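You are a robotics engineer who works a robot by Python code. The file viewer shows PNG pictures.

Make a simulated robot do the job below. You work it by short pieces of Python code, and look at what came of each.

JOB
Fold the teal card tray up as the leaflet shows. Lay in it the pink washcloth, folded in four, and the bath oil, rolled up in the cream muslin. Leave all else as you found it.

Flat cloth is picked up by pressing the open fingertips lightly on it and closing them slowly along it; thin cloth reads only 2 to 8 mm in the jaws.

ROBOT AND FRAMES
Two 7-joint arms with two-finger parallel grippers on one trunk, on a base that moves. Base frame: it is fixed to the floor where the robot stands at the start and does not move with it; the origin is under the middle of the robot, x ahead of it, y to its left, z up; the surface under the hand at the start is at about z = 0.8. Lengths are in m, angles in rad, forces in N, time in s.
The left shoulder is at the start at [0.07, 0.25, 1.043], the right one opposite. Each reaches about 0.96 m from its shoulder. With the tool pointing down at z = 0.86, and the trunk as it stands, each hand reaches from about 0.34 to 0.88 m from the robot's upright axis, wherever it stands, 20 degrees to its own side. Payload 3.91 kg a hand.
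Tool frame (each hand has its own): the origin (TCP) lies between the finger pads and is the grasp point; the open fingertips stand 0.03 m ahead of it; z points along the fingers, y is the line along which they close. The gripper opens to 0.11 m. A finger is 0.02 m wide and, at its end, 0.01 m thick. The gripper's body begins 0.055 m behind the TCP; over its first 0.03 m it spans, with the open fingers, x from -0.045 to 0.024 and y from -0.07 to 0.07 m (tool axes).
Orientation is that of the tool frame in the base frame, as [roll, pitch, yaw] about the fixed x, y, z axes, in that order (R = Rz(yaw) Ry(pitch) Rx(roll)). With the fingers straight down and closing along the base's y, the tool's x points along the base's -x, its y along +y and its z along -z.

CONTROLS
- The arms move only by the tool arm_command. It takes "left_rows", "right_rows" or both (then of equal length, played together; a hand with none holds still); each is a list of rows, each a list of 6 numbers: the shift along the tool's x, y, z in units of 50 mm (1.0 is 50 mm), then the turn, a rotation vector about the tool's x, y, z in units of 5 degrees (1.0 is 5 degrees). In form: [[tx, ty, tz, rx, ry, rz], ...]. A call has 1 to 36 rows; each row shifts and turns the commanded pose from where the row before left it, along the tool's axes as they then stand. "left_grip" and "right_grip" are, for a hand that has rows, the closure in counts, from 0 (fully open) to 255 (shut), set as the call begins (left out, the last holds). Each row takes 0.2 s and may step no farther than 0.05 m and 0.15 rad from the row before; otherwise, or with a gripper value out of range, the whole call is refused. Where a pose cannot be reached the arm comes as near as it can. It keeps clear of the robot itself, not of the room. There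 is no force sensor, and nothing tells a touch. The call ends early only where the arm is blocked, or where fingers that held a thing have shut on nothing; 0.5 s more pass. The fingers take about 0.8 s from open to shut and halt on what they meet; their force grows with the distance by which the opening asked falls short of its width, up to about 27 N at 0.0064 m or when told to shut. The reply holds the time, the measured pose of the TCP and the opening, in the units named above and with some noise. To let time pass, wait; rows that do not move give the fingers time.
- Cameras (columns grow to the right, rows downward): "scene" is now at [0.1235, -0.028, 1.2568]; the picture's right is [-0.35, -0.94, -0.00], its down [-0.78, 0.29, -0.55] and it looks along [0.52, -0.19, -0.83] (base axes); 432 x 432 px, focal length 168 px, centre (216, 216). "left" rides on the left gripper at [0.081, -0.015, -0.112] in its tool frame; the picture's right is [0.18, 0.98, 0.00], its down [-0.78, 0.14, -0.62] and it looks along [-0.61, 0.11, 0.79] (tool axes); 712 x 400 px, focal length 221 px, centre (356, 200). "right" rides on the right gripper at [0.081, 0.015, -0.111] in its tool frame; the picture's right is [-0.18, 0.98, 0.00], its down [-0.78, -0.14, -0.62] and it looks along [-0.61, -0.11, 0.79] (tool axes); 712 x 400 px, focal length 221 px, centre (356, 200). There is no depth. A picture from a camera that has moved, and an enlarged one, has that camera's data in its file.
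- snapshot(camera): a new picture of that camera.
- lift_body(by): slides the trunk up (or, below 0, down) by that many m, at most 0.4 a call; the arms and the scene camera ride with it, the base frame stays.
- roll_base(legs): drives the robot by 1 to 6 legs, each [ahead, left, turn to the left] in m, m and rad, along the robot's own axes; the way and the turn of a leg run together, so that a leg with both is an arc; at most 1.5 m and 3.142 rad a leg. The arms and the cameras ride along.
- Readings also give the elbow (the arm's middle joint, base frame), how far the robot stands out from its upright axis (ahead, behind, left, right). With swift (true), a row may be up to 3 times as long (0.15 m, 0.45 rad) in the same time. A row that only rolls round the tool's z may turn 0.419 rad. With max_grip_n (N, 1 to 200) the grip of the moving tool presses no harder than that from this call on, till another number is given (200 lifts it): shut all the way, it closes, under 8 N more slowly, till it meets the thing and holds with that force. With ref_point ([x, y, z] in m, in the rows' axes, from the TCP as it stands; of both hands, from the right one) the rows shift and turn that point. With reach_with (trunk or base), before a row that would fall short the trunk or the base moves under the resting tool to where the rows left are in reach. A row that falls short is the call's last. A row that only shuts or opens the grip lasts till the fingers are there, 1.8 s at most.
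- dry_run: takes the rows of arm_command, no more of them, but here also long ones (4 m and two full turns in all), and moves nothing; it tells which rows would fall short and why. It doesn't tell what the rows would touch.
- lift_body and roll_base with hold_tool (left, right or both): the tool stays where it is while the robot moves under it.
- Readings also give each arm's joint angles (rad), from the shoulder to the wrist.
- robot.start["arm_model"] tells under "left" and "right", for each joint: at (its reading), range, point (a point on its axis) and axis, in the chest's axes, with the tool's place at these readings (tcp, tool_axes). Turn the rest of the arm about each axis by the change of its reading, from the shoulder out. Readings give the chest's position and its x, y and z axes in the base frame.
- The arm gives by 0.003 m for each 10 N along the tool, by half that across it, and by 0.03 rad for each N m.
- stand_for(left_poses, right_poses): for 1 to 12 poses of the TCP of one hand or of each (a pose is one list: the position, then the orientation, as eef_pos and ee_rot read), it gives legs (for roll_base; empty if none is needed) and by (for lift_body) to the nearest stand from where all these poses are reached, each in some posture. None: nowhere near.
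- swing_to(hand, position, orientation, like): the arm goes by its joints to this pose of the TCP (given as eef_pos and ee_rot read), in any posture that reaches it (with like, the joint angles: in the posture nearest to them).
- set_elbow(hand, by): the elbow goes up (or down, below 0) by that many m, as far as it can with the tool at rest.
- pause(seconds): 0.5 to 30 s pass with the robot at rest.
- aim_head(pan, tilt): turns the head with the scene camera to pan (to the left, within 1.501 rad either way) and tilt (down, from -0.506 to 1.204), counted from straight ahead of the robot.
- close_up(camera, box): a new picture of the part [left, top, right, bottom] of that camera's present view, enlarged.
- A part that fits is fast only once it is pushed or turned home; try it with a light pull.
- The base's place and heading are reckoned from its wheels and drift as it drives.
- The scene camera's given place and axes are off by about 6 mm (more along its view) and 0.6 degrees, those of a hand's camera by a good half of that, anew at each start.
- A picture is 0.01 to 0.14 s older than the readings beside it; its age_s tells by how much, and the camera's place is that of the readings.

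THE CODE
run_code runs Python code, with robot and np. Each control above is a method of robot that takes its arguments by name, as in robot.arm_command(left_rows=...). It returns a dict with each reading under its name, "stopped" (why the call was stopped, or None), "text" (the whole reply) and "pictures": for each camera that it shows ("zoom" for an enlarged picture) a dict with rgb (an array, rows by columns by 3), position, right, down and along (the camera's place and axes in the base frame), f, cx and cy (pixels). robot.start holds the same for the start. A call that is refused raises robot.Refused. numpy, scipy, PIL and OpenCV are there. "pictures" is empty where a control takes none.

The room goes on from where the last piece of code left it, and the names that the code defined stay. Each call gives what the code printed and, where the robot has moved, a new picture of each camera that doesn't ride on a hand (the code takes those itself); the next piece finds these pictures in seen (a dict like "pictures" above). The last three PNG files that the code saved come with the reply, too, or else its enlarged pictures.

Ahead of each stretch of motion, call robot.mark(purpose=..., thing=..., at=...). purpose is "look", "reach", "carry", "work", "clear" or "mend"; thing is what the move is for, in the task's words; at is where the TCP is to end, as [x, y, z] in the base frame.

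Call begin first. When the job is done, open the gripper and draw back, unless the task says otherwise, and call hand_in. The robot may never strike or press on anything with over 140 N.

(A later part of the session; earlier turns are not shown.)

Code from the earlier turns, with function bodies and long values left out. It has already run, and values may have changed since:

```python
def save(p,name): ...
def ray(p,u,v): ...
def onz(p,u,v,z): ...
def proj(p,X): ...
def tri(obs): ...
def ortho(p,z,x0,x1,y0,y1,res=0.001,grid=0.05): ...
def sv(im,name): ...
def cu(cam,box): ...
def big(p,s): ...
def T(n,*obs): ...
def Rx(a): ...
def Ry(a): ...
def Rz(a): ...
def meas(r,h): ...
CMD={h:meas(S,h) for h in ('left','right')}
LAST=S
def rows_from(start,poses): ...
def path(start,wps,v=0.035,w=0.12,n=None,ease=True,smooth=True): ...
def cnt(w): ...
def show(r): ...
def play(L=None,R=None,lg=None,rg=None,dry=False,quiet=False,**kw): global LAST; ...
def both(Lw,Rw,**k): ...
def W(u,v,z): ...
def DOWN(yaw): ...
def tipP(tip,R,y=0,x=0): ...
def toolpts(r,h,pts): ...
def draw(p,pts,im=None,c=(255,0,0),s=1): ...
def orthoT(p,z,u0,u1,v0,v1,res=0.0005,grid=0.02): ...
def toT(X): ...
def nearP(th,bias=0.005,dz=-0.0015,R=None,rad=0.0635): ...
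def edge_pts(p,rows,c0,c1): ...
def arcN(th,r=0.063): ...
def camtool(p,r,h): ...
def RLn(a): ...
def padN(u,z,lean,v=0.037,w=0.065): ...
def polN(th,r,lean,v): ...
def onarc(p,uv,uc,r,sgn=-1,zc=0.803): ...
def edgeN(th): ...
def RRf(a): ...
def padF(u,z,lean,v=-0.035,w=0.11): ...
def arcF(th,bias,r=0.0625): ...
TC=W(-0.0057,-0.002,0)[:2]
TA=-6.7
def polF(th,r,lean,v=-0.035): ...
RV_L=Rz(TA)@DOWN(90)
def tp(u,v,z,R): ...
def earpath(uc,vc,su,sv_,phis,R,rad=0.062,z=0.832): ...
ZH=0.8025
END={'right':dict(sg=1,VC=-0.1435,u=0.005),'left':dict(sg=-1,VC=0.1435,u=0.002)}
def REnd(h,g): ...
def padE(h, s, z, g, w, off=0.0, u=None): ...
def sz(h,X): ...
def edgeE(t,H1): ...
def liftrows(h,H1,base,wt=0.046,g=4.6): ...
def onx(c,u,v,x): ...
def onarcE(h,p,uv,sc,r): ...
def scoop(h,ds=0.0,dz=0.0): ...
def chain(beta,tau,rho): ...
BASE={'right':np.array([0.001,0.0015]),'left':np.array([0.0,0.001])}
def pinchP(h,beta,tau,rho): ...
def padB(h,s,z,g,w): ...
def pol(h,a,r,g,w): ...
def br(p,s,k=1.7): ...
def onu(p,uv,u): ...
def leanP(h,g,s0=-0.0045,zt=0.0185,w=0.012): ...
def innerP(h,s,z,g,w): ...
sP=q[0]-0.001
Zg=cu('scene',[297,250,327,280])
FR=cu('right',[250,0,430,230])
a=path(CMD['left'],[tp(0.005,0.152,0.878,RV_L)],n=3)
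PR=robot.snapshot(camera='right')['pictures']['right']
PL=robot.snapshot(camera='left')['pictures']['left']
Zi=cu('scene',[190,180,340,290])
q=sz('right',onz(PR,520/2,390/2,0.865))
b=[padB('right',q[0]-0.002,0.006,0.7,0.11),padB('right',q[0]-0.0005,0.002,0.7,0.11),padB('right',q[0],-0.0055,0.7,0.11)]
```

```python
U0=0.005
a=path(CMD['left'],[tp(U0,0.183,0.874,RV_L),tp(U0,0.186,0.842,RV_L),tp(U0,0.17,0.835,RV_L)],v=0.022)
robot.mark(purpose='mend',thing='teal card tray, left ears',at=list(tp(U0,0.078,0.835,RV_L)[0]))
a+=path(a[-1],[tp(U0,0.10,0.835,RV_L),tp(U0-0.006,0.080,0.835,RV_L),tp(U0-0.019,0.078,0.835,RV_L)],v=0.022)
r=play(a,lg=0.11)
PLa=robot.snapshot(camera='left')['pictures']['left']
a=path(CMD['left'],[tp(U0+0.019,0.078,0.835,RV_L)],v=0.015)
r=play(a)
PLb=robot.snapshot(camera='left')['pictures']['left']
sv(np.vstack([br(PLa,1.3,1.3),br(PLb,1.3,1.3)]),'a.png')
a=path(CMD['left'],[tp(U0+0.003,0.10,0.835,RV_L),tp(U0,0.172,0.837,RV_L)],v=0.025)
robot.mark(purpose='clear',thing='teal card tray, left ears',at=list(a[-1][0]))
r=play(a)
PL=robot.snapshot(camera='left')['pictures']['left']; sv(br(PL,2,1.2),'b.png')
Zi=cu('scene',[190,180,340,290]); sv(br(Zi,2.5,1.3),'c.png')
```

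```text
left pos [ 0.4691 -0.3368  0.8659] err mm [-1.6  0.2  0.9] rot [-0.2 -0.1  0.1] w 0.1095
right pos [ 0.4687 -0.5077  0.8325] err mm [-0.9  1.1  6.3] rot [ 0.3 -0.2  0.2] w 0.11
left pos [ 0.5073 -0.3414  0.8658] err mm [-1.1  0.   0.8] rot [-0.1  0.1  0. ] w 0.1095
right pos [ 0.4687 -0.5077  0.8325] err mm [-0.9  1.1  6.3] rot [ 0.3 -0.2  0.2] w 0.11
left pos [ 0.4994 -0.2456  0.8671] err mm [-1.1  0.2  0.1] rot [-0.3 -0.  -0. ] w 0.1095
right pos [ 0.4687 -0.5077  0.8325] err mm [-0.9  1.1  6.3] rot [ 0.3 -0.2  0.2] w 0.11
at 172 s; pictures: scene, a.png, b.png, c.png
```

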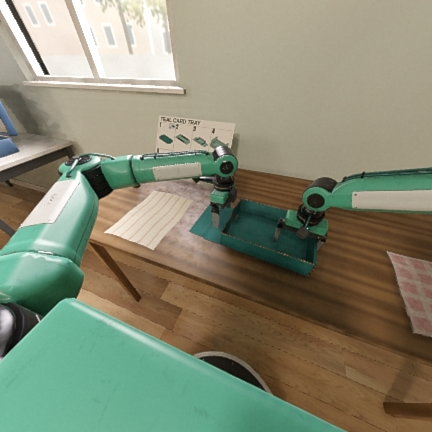

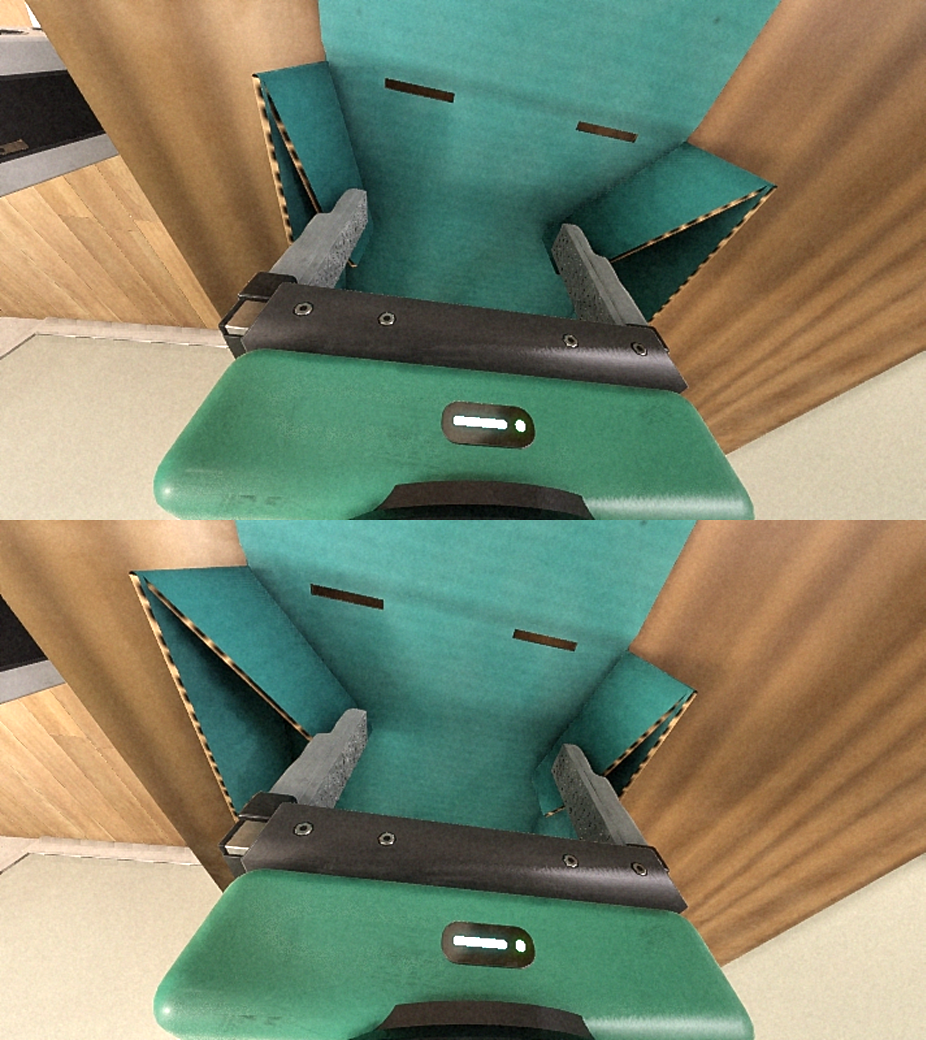

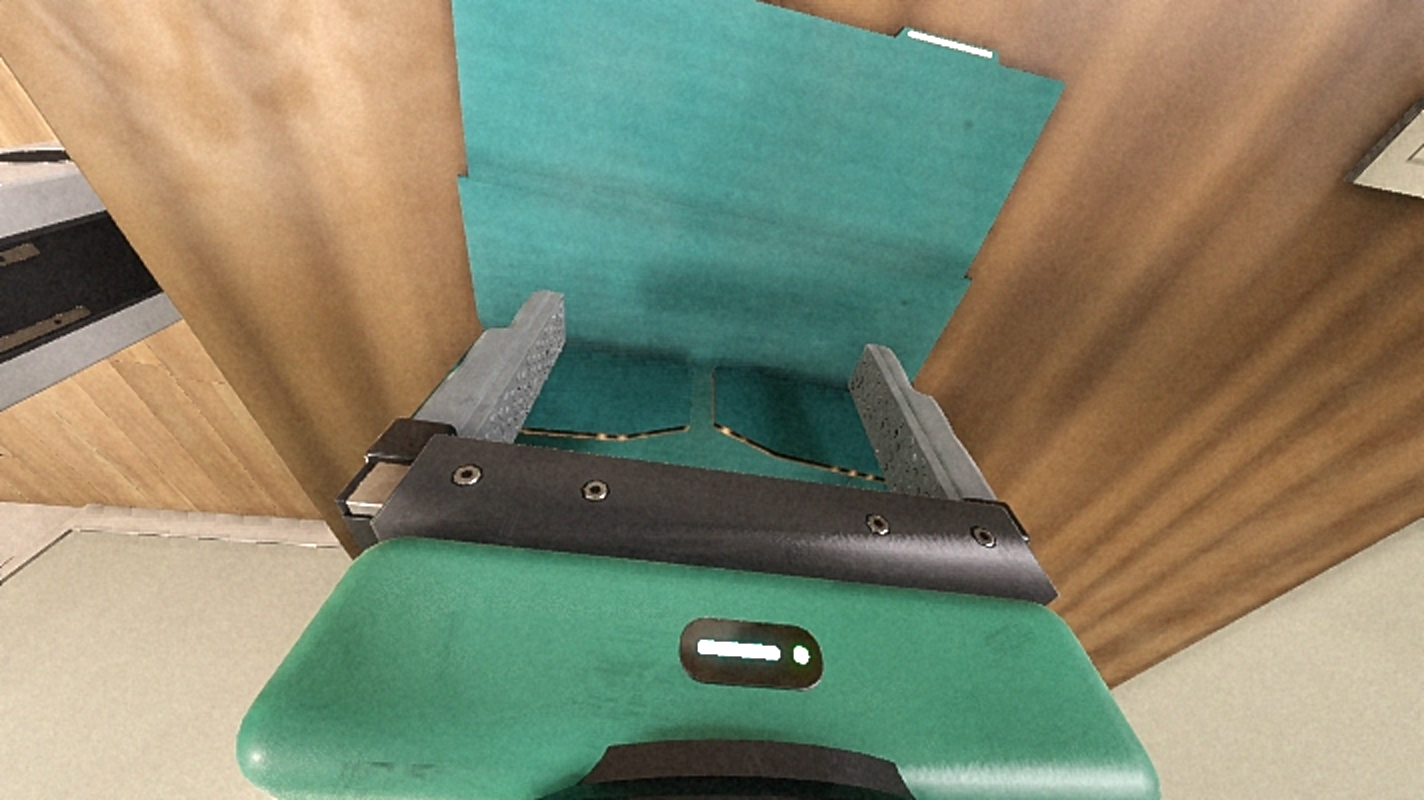

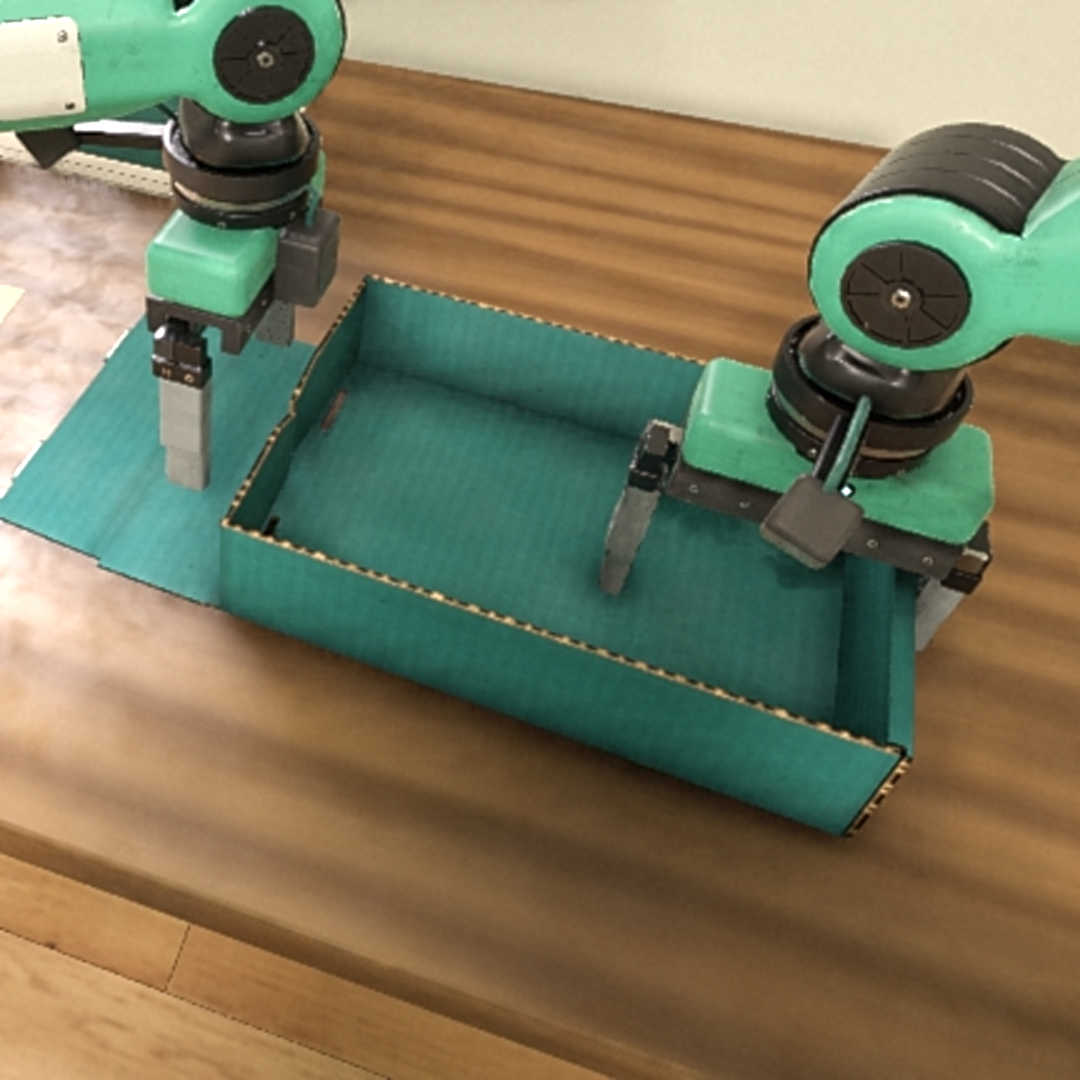

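```python
print(END,BASE,CMD,TC,TA)
s=robot.snapshot(camera='scene'); l=robot.snapshot(camera='left')
sv(big(s['pictures']['scene'],2) if False else __import__('PIL.Image').Image.fromarray(s['pictures']['scene']['rgb']).resize((864,864)),'a.png') if False else None
```

```text
{'right': {'sg': 1, 'VC': -0.1455, 'u': 0.005}, 'left': {'sg': -1, 'VC': 0.1435, 'u': 0.002}} {'right': array([0.001 , 0.0015]), 'left': array([0.   , 0.001])} {'left': (array([ 0.50052558, -0.24583621,  0.867     ]), array([[ 1.16670737e-01,  9.93170650e-01,  1.21628326e-16],
       [ 9.93170650e-01, -1.16670737e-01, -1.42880445e-17],
       [ 0.00000000e+00,  1.22464680e-16, -1.00000000e+00]])), 'right': (array([ 0.46964016, -0.50875131,  0.8261697 ]), array([[-9.93170650e-01,  1.16662030e-01,  1.42536649e-03],
       [ 1.16670737e-01,  9.93096529e-01,  1.21335667e-02],
       [ 1.49615110e-18,  1.22170008e-02, -9.99925370e-01]]))} [ 0.47549236 -0.41607821] -6.7
at 172 s; pictures: none, as the robot has not moved
```

```python
p=cu('scene',[140,140,380,330]) 
```

```text
at 172 s; pictures: 346_zoom.png
```

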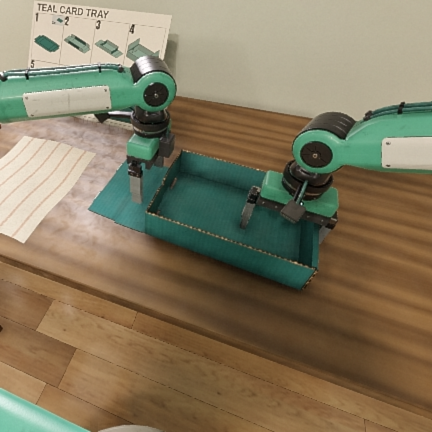

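```python
p=cu('scene',[180,200,260,280]); sv(br(p,2,1.4),'a.png')
l=robot.snapshot(camera='left')['pictures']['left']; sv(br(l,1.6,1.4),'b.png')
im=orthoT(p,0.803,-0.14,0.14,0.06,0.32,res=0.0004); sv(np.clip(im*1.4,0,255).astype(np.uint8),'c.png')
```

```text
at 172 s; pictures: a.png, b.png, c.png
```

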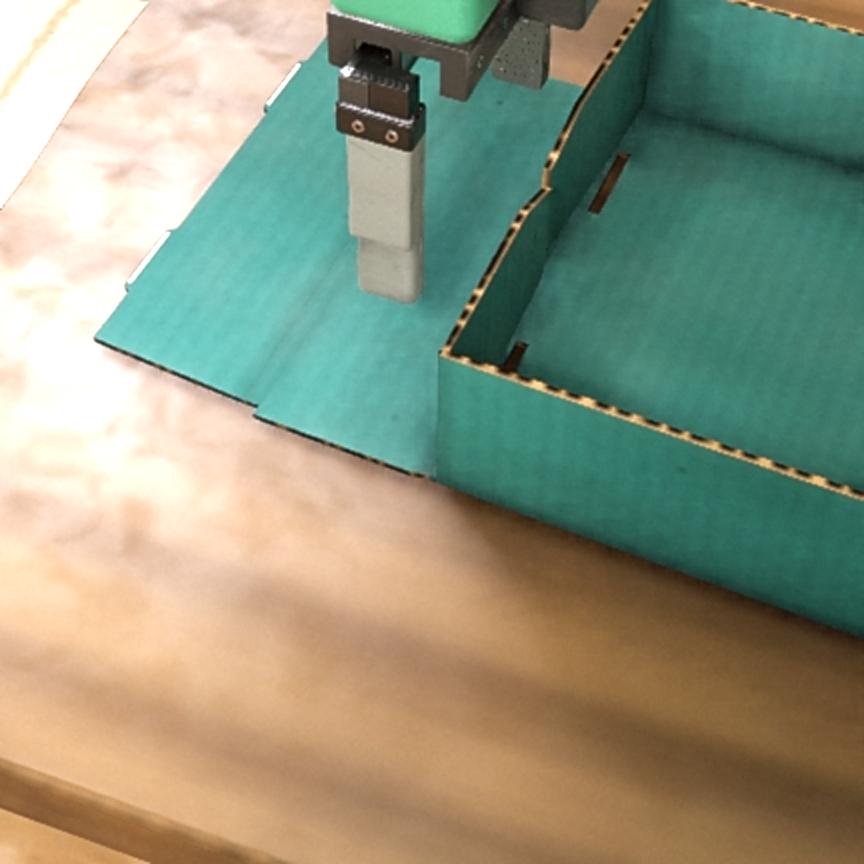

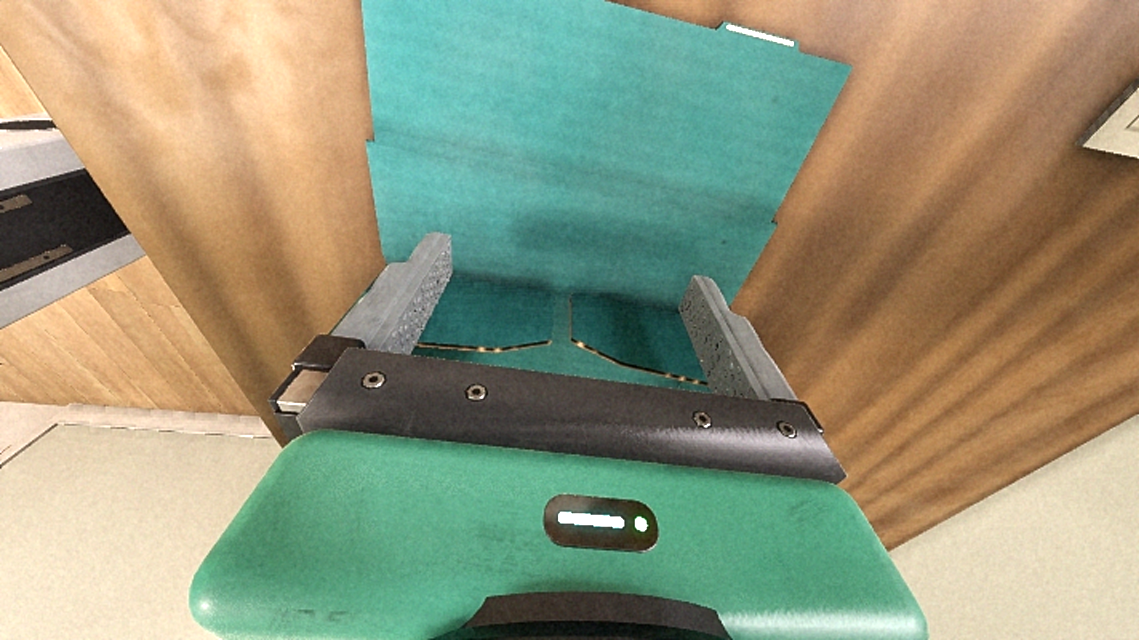

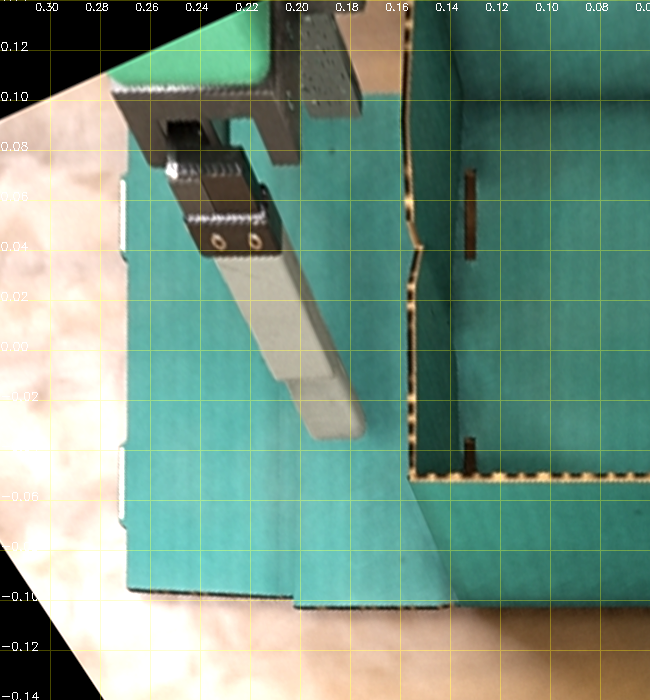

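```python
im=orthoT(l,0.803,-0.14,0.14,0.10,0.32,res=0.0004); sv(np.clip(im*1.2,0,255).astype(np.uint8),'c.png')
for uv in [(850/1.6,65/1.6),(610/1.6,1/1.6),(776/1.6,222/1.6),(368/1.6,141/1.6)]:
    print(np.round(toT(onz(l,*uv,0.803)),4))
print(LAST['left_eef_pos'],LAST['left_joints'] if 'left_joints' in LAST else [k for k in LAST])
```

```text
[0.1018 0.2678 0.803 ]
[0.0017 0.2692 0.803 ]
[0.1077 0.2016 0.803 ]
[-0.0943  0.2039  0.803 ]
[0.4994, -0.2456, 0.8671] ['stopped', 'text', 'time', 'left_eef_pos', 'left_ee_rot', 'left_width', 'left_joint angles', 'left_elbow', 'right_eef_pos', 'right_ee_rot', 'right_width', 'right_joint angles', 'right_elbow', "left joints allow a turn about the tool's z of", 'trunk travel left (down, up)', 'robot x, y, heading', 'stands out', 'chest position', 'chest axes', 'head pan, tilt', 'pictures']
at 172 s; pictures: c.png
```

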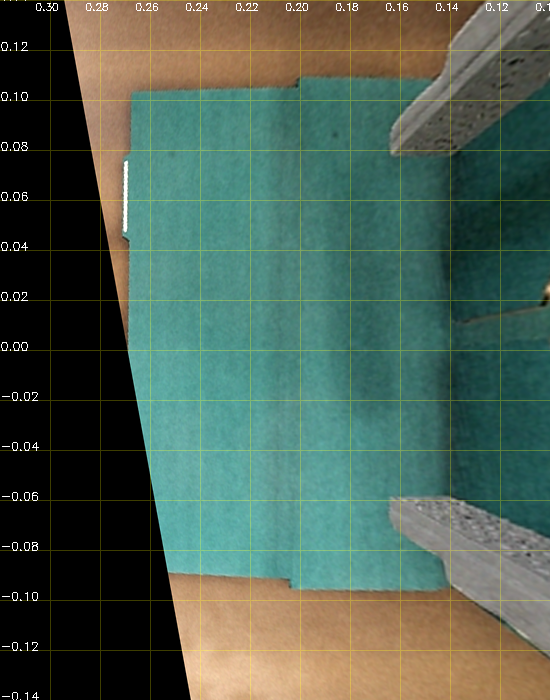

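```python
END['left']['VC']=0.1405; END['left']['u']=0.005
h='left'
print(LAST["left joints allow a turn about the tool's z of"], LAST['left_joint angles'])
hov=padE(h,-0.136,0.008,4.6,0.07)
mid=(W(0.005,0.222,0.868),Rz(TA)@DOWN(115))
A=path(CMD[h],[mid,(hov[0]+[0,0,0.008],Rz(TA)@Rx(-3)@DOWN(168)),hov],v=0.03,w=0.14)
play(L=A,dry=True)
test=A+[padE(h,-0.138,0.005,48,0),padE(h,-0.09,0.07,45,0),padE(h,-0.02,0.10,35,0),padE(h,0.03,0.07,0,0),padE(h,-0.003,0.006,-5,0.02)]
r=robot.dry_run(left_rows=rows_from(CMD[h],test)); print(r['text'])
```

```text
[2.443, -3.491] [1.569, 0.682, -1.534, 1.768, 1.576, -1.6, -0.56]
13 rows: every row is in reach
every row is in reach
at 172 s; pictures: scene
```

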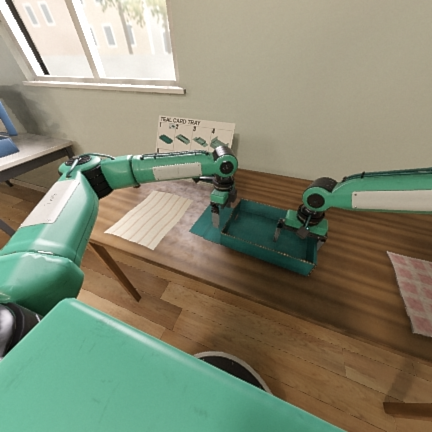

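```python
robot.mark(purpose='reach',thing='left end wall of the teal card tray',at=[float(x) for x in hov[0]])
r=play(L=A,lg=0.07)
l=robot.snapshot(camera='left')['pictures']['left']; sv(br(l,1.6,1.3),'b.png')
print(np.round(sz(h,toolpts(r,h,[[0,r['left_width']/2,0.03]])[0]),4))
```

```text
left pos [ 0.5078 -0.1741  0.8433] err mm [-1.1  0.2  0.1] rot [-0.1  0.  -0.1] w 0.0695
right pos [ 0.4687 -0.5077  0.8325] err mm [-0.9  1.1  6.3] rot [ 0.3 -0.2  0.2] w 0.11
[-0.1358  0.0081  0.0039]
at 175 s; pictures: scene, b.png
```

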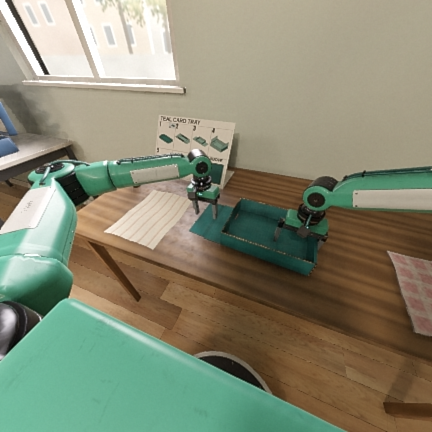

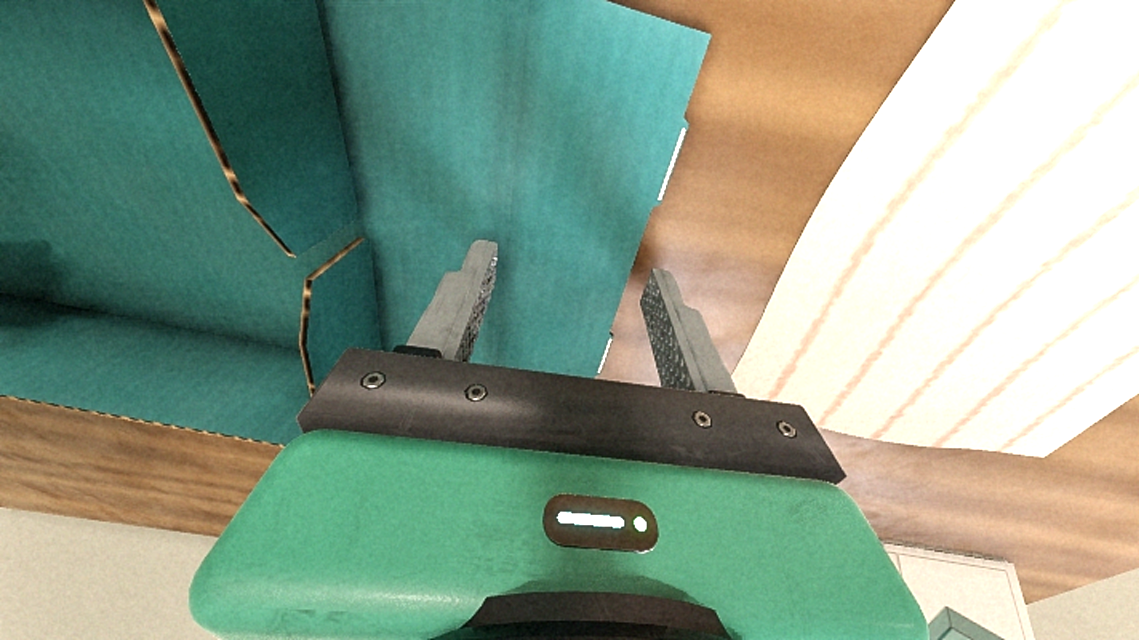

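```python
im=l['rgb'].astype(float); g=im[...,1]-im[...,0]
pts=[]
for rr in (40,55,140,150,160,170,180,195):
    s_=g[rr-1:rr+2,370:460].mean(0); k=np.argmax(s_<15)
    c=370+k-1+(s_[k-1]-15)/(s_[k-1]-s_[k])+0.5
    pts.append(sz(h,onz(l,c,rr+0.5,0.8035)))
print(np.round(pts,4))
print(proj(l,toolpts(r,h,[[0.01,r['left_width']/2,0.03],[-0.01,r['left_width']/2,0.03],[0.01,-r['left_width']/2,0.03]]))*1.6)
z=cu('left',[330,110,470,230]); sv(br(z,1.5,1.2),'a.png')
q=proj(z,toolpts(r,h,[[0.01,r['left_width']/2,0.03],[-0.01,r['left_width']/2,0.03]]))*1.5; print(q)
```

```text
[[-0.1326  0.001  -0.0795]
 [-0.1326  0.001  -0.0724]
 [-0.1317  0.001  -0.0207]
 [-0.1315  0.001  -0.0129]
 [-0.1315  0.001  -0.0046]
 [-0.1315  0.001   0.0042]
 [-0.1313  0.001   0.0136]
 [-0.131   0.001   0.029 ]]
[[646.25556039 262.94372559]
 [633.56564229 298.71451501]
 [491.84694795 237.51066868]]
[[553.52031463 271.68299935]
 [513.86073017 383.47683704]]
at 175 s; pictures: a.png
```

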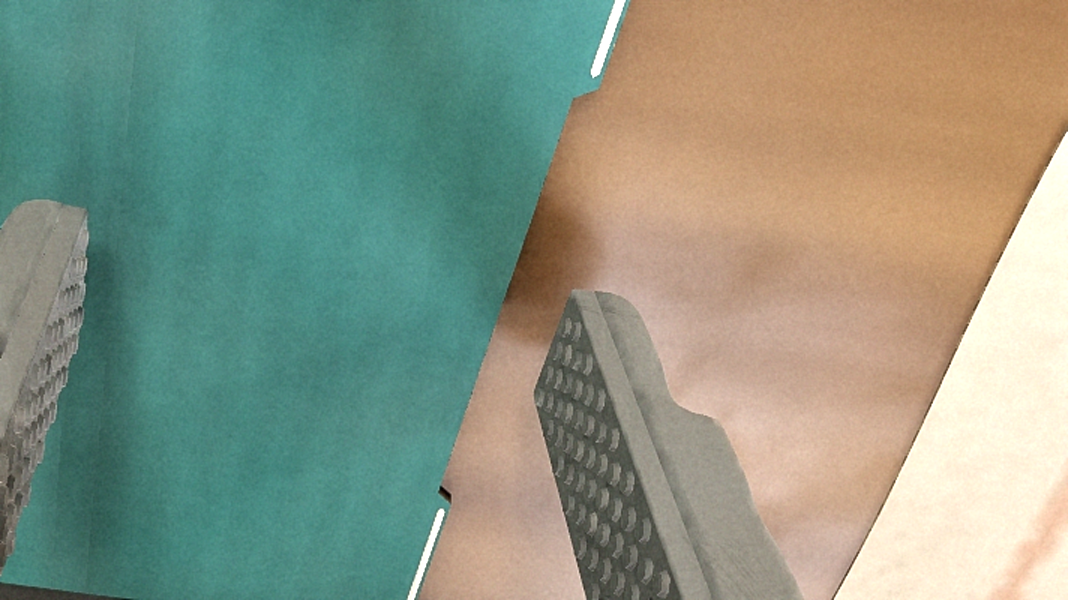

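```python
BASE['left']=np.array([0.0002,0.0002])
robot.mark(purpose='work',thing='left end wall of the teal card tray',at=[float(x) for x in padE(h,-0.09,0.055,4.6,0.046)[0]])
r=play(L=path(CMD[h],[padE(h,-0.1328,0.002,4.6,0.07),padE(h,-0.1328,-0.0036,4.6,0.07)],v=0.005,ease=False))
r=play(L=[CMD[h]]*2,lg=0.046,max_grip_n=5.5)
print(np.round(sz(h,toolpts(r,h,[[0,r['left_width']/2,0.03]])[0]),4))
z=cu('left',[330,110,470,230]); sv(br(z,1.5,1.2),'a.png')
```

```text
left pos [ 0.5078 -0.1775  0.8342] err mm [-0.8 -0.   2.6] rot [ 0.2 -0.1 -0.2] w 0.0695
right pos [ 0.4687 -0.5077  0.8325] err mm [-0.9  1.1  6.3] rot [ 0.3 -0.2  0.2] w 0.11
left pos [ 0.5083 -0.1739  0.8335] err mm [-0.3  3.6  1.9] rot [ 0.6 -0.1  0.1] w 0.054
right pos [ 0.4687 -0.5076  0.8325] err mm [-0.9  1.2  6.3] rot [ 0.3 -0.2  0.2] w 0.1098
[-0.1287 -0.0008  0.0043]
at 181 s; pictures: scene, a.png
```

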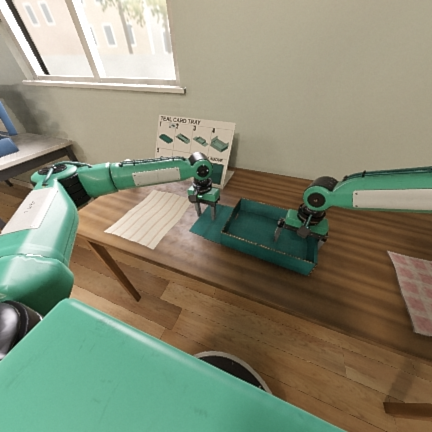

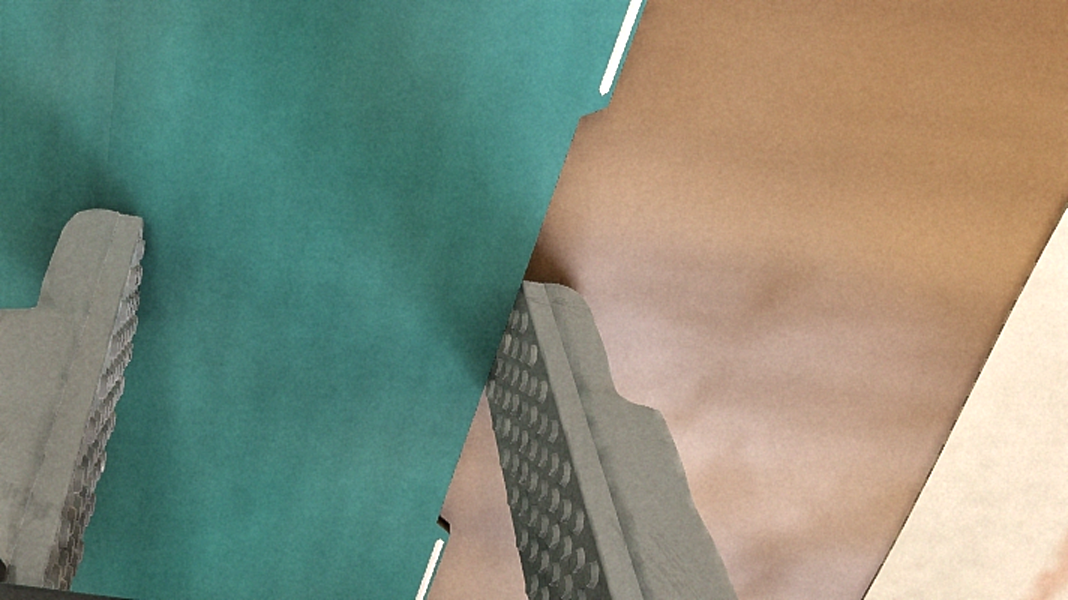

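```python
H1=-0.1287+0.0675
LR=liftrows(h,H1,np.array([0.0,0.0005]))
r=play(L=LR)
print(np.round(sz(h,toolpts(r,h,[[0,r['left_width']/2,0.03]])[0]),4))
l=robot.snapshot(camera='left')['pictures']['left']; sv(br(l,1.6,1.3),'b.png')
p=cu('scene',[175,185,265,275]); sv(br(p,2,1.3),'a.png')
```

```text
left pos [ 0.5042 -0.2046  0.8915] err mm [-0.9  2.4  3.1] rot [ 0.7 -0.1 -0.2] w 0.048
right pos [ 0.4687 -0.5077  0.8325] err mm [-0.9  1.1  6.3] rot [ 0.3 -0.2  0.2] w 0.1098
[-0.0948  0.0574  0.0039]
at 186 s; pictures: scene, b.png, a.png
```

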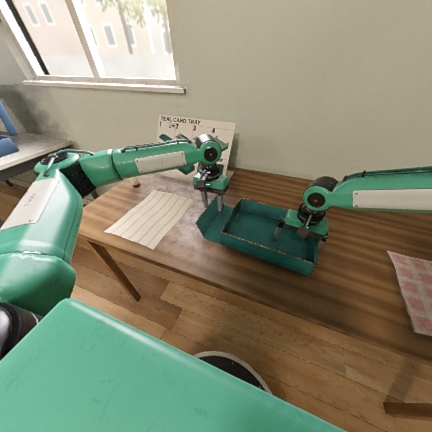

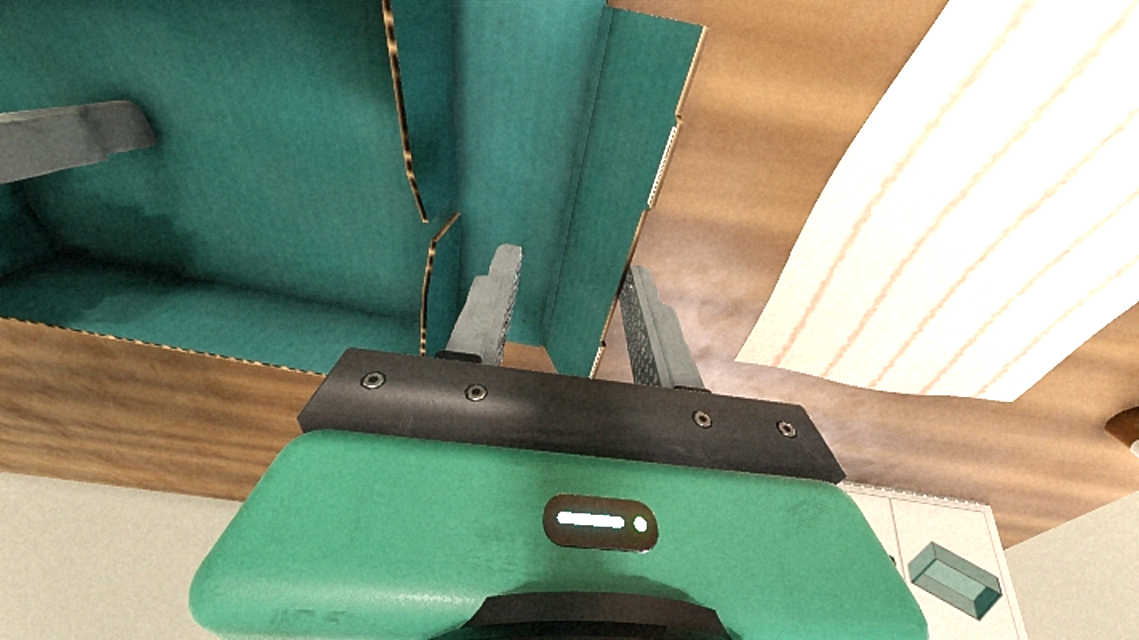

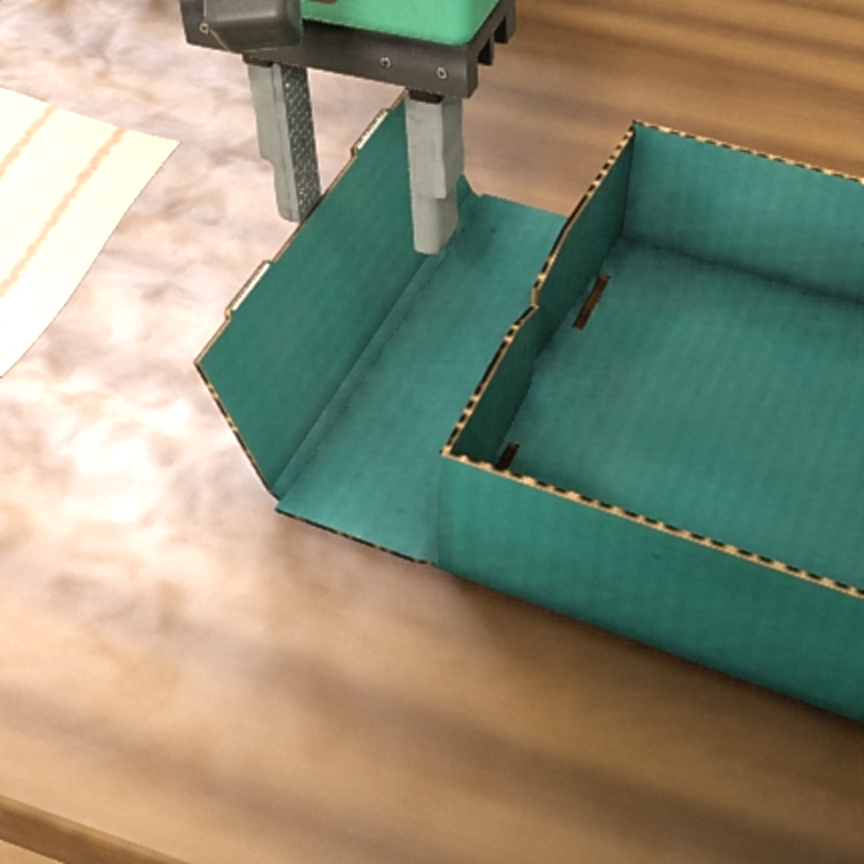

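```python
robot.mark(purpose='work',thing='left end wall of the teal card tray',at=[float(x) for x in padE(h,-0.133,0.024,48,0)[0]])
a=path(CMD[h],[padE(h,-0.083,0.0555,4.6,0.046),padE(h,-0.073,0.054,4.6,0.046),padE(h,-0.0635,0.053,4.6,0.046)],v=0.011,ease=False)
b=path(a[-1],[padE(h,-0.085,0.058,8,0.046),padE(h,-0.125,0.062,15,0.046)],v=0.022,ease=False)
r=play(L=a+b)
c=path(CMD[h],[padE(h,-0.126,0.060,28,0),padE(h,-0.137,0.044,40,0),padE(h,-0.135,0.024,48,0)],v=0.022)
r=play(L=c,lg=0.0,max_grip_n=12)
l=robot.snapshot(camera='left')['pictures']['left']; sv(br(l,1.6,1.3),'b.png')
p=cu('scene',[175,185,265,275]); sv(br(p,2,1.3),'a.png')
```

```text
left pos [ 0.5087 -0.1672  0.8999] err mm [-1.   0.1  0.5] rot [-0.1  0.   0.1] w 0.0467
right pos [ 0.4688 -0.5077  0.8325] err mm [-0.8  1.1  6.3] rot [ 0.3 -0.2  0.2] w 0.1098
left pos [ 0.5141 -0.1221  0.8467] err mm [-1.1 -1.2  0.1] rot [-0.3 -0.1  0. ] w 0.0
right pos [ 0.4688 -0.5076  0.8325] err mm [-0.8  1.2  6.3] rot [ 0.3 -0.2  0.2] w 0.1098
at 191 s; pictures: scene, b.png, a.png
```

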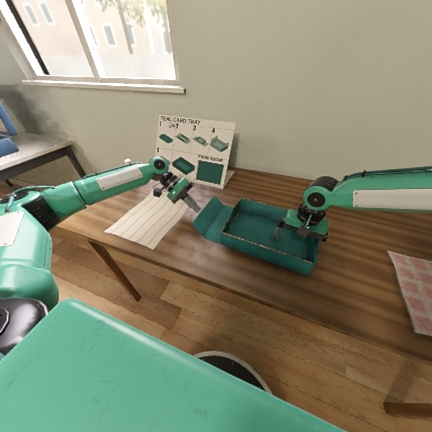

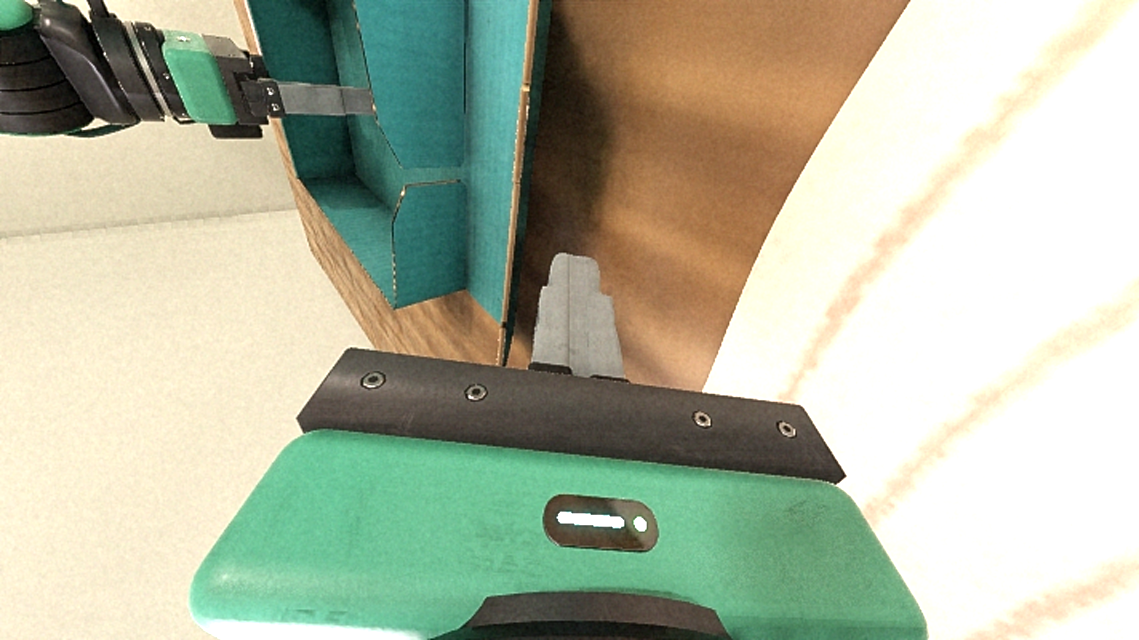

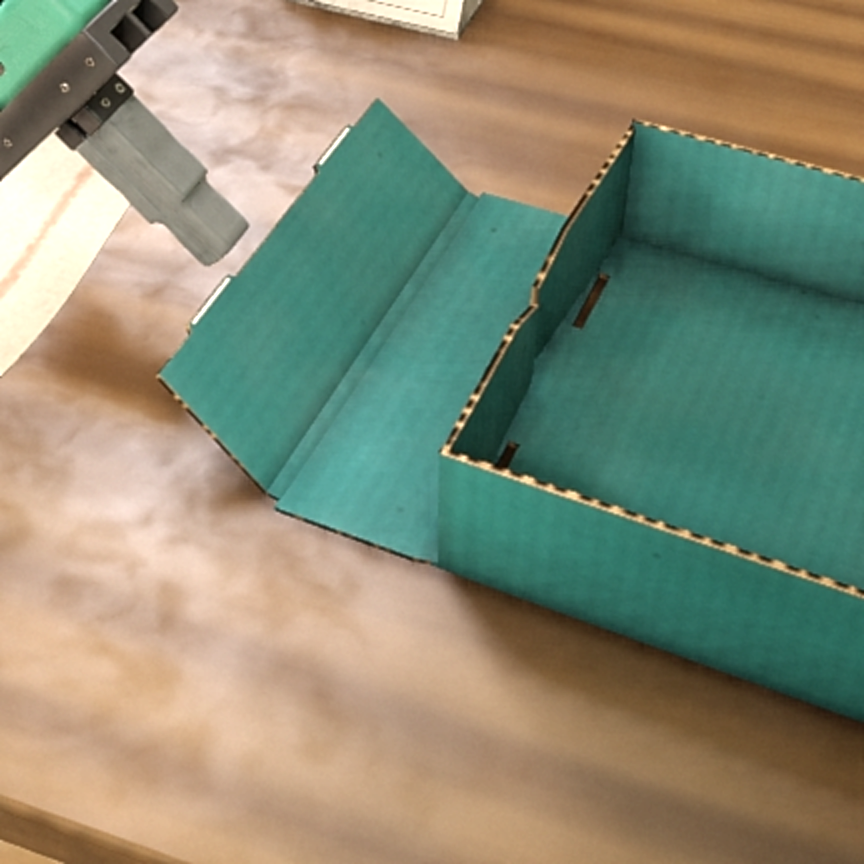

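```python
print(np.round(sz(h,onu(p,(158/2,376/2),-0.096)),4), np.round(sz(h,onu(p,(378/2,98/2),0.100)),4), np.round(sz(h,onu(p,(277/2,511/2),-0.1025)),4))
X,e=tri([(l,503/1.6,325/1.6)]*1+[(p,348/2,126/2)]); print(np.round(sz(h,X),4),e)
print([ (t,np.round(chain(0,t,0.0585),4)) for t in (36,40,44,48)])
def cornerP(beta,tau,rho,g):
    # shut fingers: inner tip corner bears on the panel's back face
    q=chain(beta,tau,rho); a=np.radians(beta+tau); n=np.array([-np.sin(a),-np.cos(a)])  # back-face normal
    gr=np.radians(g); ax=np.array([np.cos(gr),np.sin(gr)]); up=np.array([-np.sin(gr),np.cos(gr)])
    c=q+n*(0.0014+0.003)-0.007*ax-0.003*up    # rounded corner, r=3 mm
    return c
for b_,t_,g_ in [(0,42,50),(12,48,50),(28,52,48),(46,56,45),(64,62,36),(78,70,24),(86,80,10),(88,92,-3)]:
    print(b_,t_,np.round(cornerP(b_,t_,0.031,g_),4))
```

```text
[-0.1114  0.0441 -0.096 ] [-0.1133  0.0394  0.1   ] [-0.061  -0.0011 -0.1025]
[-0.1084  0.0457  0.0552] [array([-6.3,  7.3]), array([-1.9,  9.6])]
[(36, array([-0.1179,  0.0372])), (40, array([-0.1153,  0.0407])), (44, array([-0.1124,  0.044 ])), (48, array([-0.1094,  0.0471]))]
0 42 [-0.0986  0.0134]
12 48 [-0.0894  0.0355]
28 52 [-0.0722  0.0589]
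46 56 [-0.0462  0.0774]
64 62 [-0.0156  0.0858]
78 70 [0.0094 0.0835]
86 80 [0.0236 0.0767]
88 92 [0.0279 0.0702]
at 191 s; pictures: none, as the robot has not moved
```

```python
wp=[padB(h,-0.116,0.0135,50,0)]
for b_,t_,g_ in [(0,42,50),(12,48,50),(28,52,48),(46,56,45),(64,62,36),(78,70,24),(86,80,10),(88,92,-3)]:
    c=cornerP(b_,t_,0.0285,g_); wp.append(padB(h,c[0],c[1],g_,0))
robot.mark(purpose='work',thing='left end wall of the teal card tray',at=[float(x) for x in wp[-1][0]])
U=path(CMD[h],wp,v=0.012,w=0.10); print(len(U))
r=play(L=U)
l=robot.snapshot(camera='left')['pictures']['left']; sv(br(l,1.6,1.3),'b.png')
p=cu('scene',[175,185,265,275]); sv(br(p,2,1.3),'a.png')
```

```text
23
left pos [ 0.4924 -0.305   0.9044] err mm [-1.3 -1.3  1.9] rot [ 0.1 -0.3  0.2] w 0.0
right pos [ 0.4689 -0.5075  0.8325] err mm [-0.7  1.3  6.3] rot [ 0.4 -0.3  0.2] w 0.11
at 195 s; pictures: scene, b.png, a.png
```

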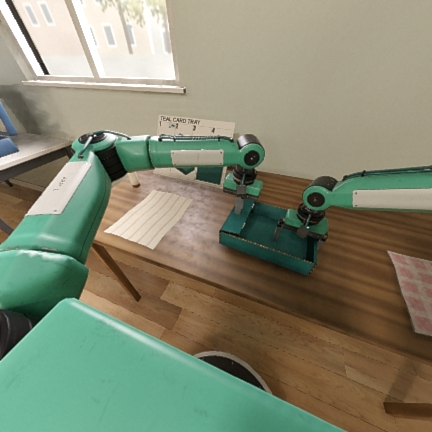

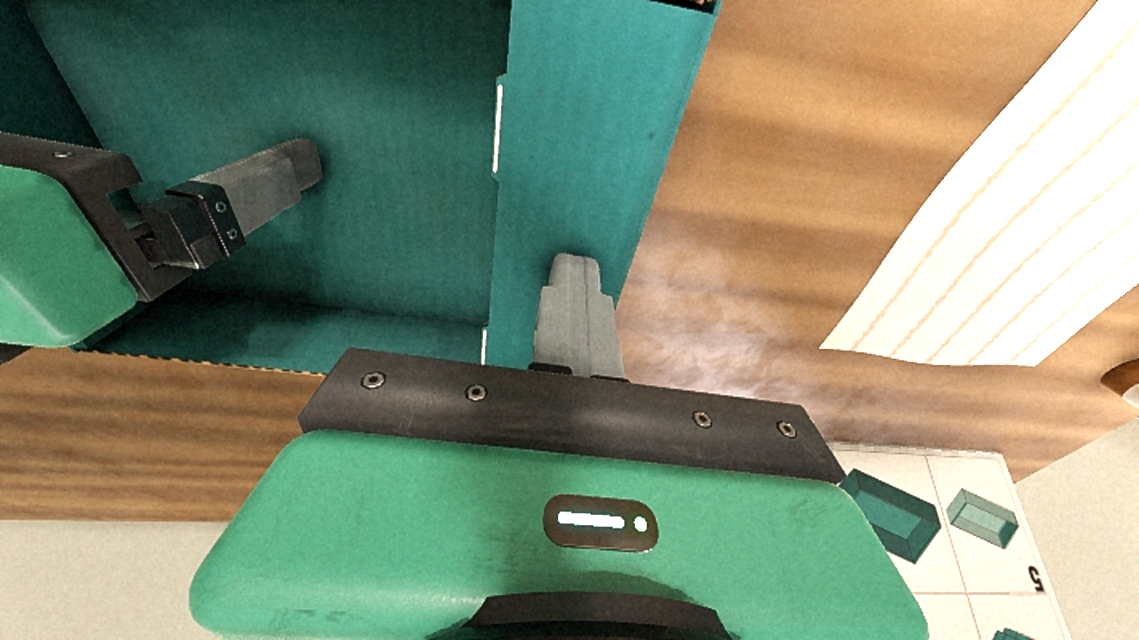

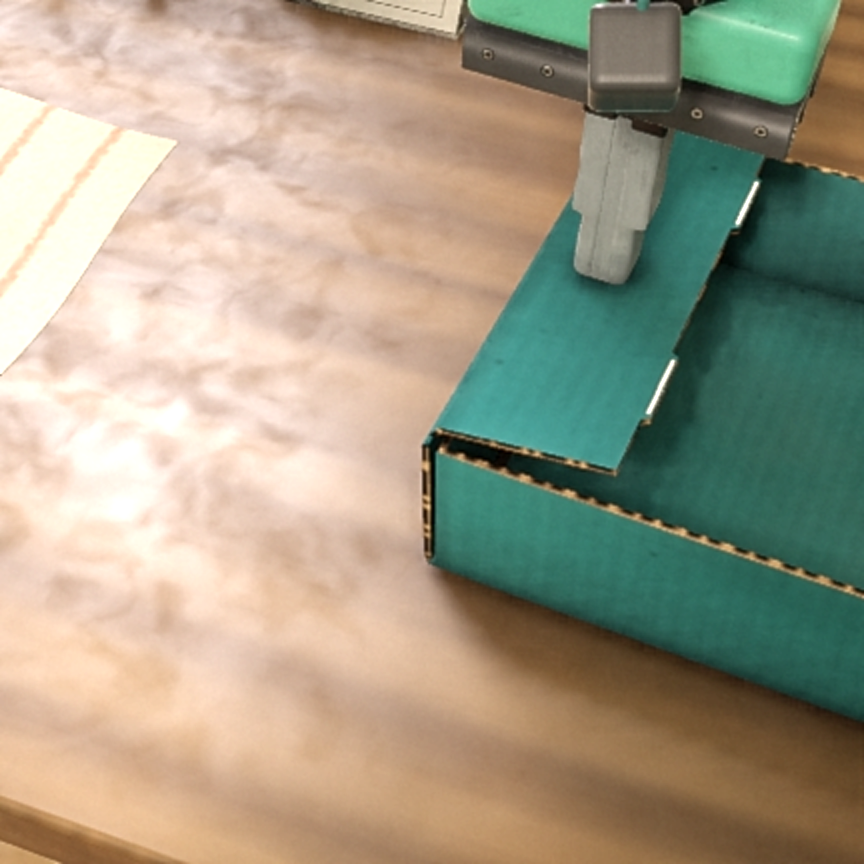

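```python
print('tip',np.round(sz(h,toolpts(r,h,[[0,0,0.03]])[0]),4))
print('fold',[np.round(sz(h,onz(l,u/1.6,v/1.6,ZH+0.067)),4) for u,v in [(625,284),(660,185),(715,15)]])
print('edge',[np.round(sz(h,onz(l,u/1.6,v/1.6,ZH+0.076)),4) for u,v in [(491,280),(496,200),(509,40)]])
print('scene',[np.round(sz(h,onu(p,(u/2,v/2),uu)),4) for u,v,uu in [(616,471,-0.096),(438,431,-0.096),(425,443,-0.1025),(429,558,-0.1025),(445,450,-0.1015)]])
```

```text
tip [0.0266 0.0719 0.004 ]
fold [array([-0.0038,  0.067 ,  0.0101]), array([-0.0047,  0.067 , -0.0388]), array([-0.004 ,  0.067 , -0.0924])]
edge [array([0.0602, 0.076 , 0.0116]), array([ 0.0599,  0.076 , -0.0252]), array([ 0.0587,  0.076 , -0.0746])]
scene [array([ 0.0642,  0.0762, -0.096 ]), array([ 0.0018,  0.0666, -0.096 ]), array([-1.000e-04,  6.630e-02, -1.025e-01]), array([ 0.0023,  0.005 , -0.1025]), array([ 0.0068,  0.065 , -0.1015])]
at 195 s; pictures: none, as the robot has not moved
```

```python
w=0.058
p1=padB(h,-0.009,0.0715,-3,w)
a=path(CMD[h],[p1],n=2,ease=False)+[p1]
b=path(p1,[padB(h,-0.009,0.058,-1,w),padB(h,-0.008,0.041,0,w)],v=0.009,ease=False)
robot.mark(purpose='work',thing='left inner wall of the teal card tray',at=[float(x) for x in b[-1][0]])
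r=play(L=a+b,lg=w,max_grip_n=20)
l=robot.snapshot(camera='left')['pictures']['left']; sv(br(l,1.6,1.3),'b.png')
p=cu('scene',[200,195,280,275]); sv(br(p,2,1.5),'a.png')
```

```text
left pos [ 0.4932 -0.2996  0.8755] err mm [-1.2 -1.8  2.2] rot [-0.2 -0.  -0.1] w 0.0578
right pos [ 0.4689 -0.5075  0.8325] err mm [-0.7  1.3  6.3] rot [ 0.4 -0.3  0.2] w 0.11
at 197 s; pictures: scene, b.png, a.png
```

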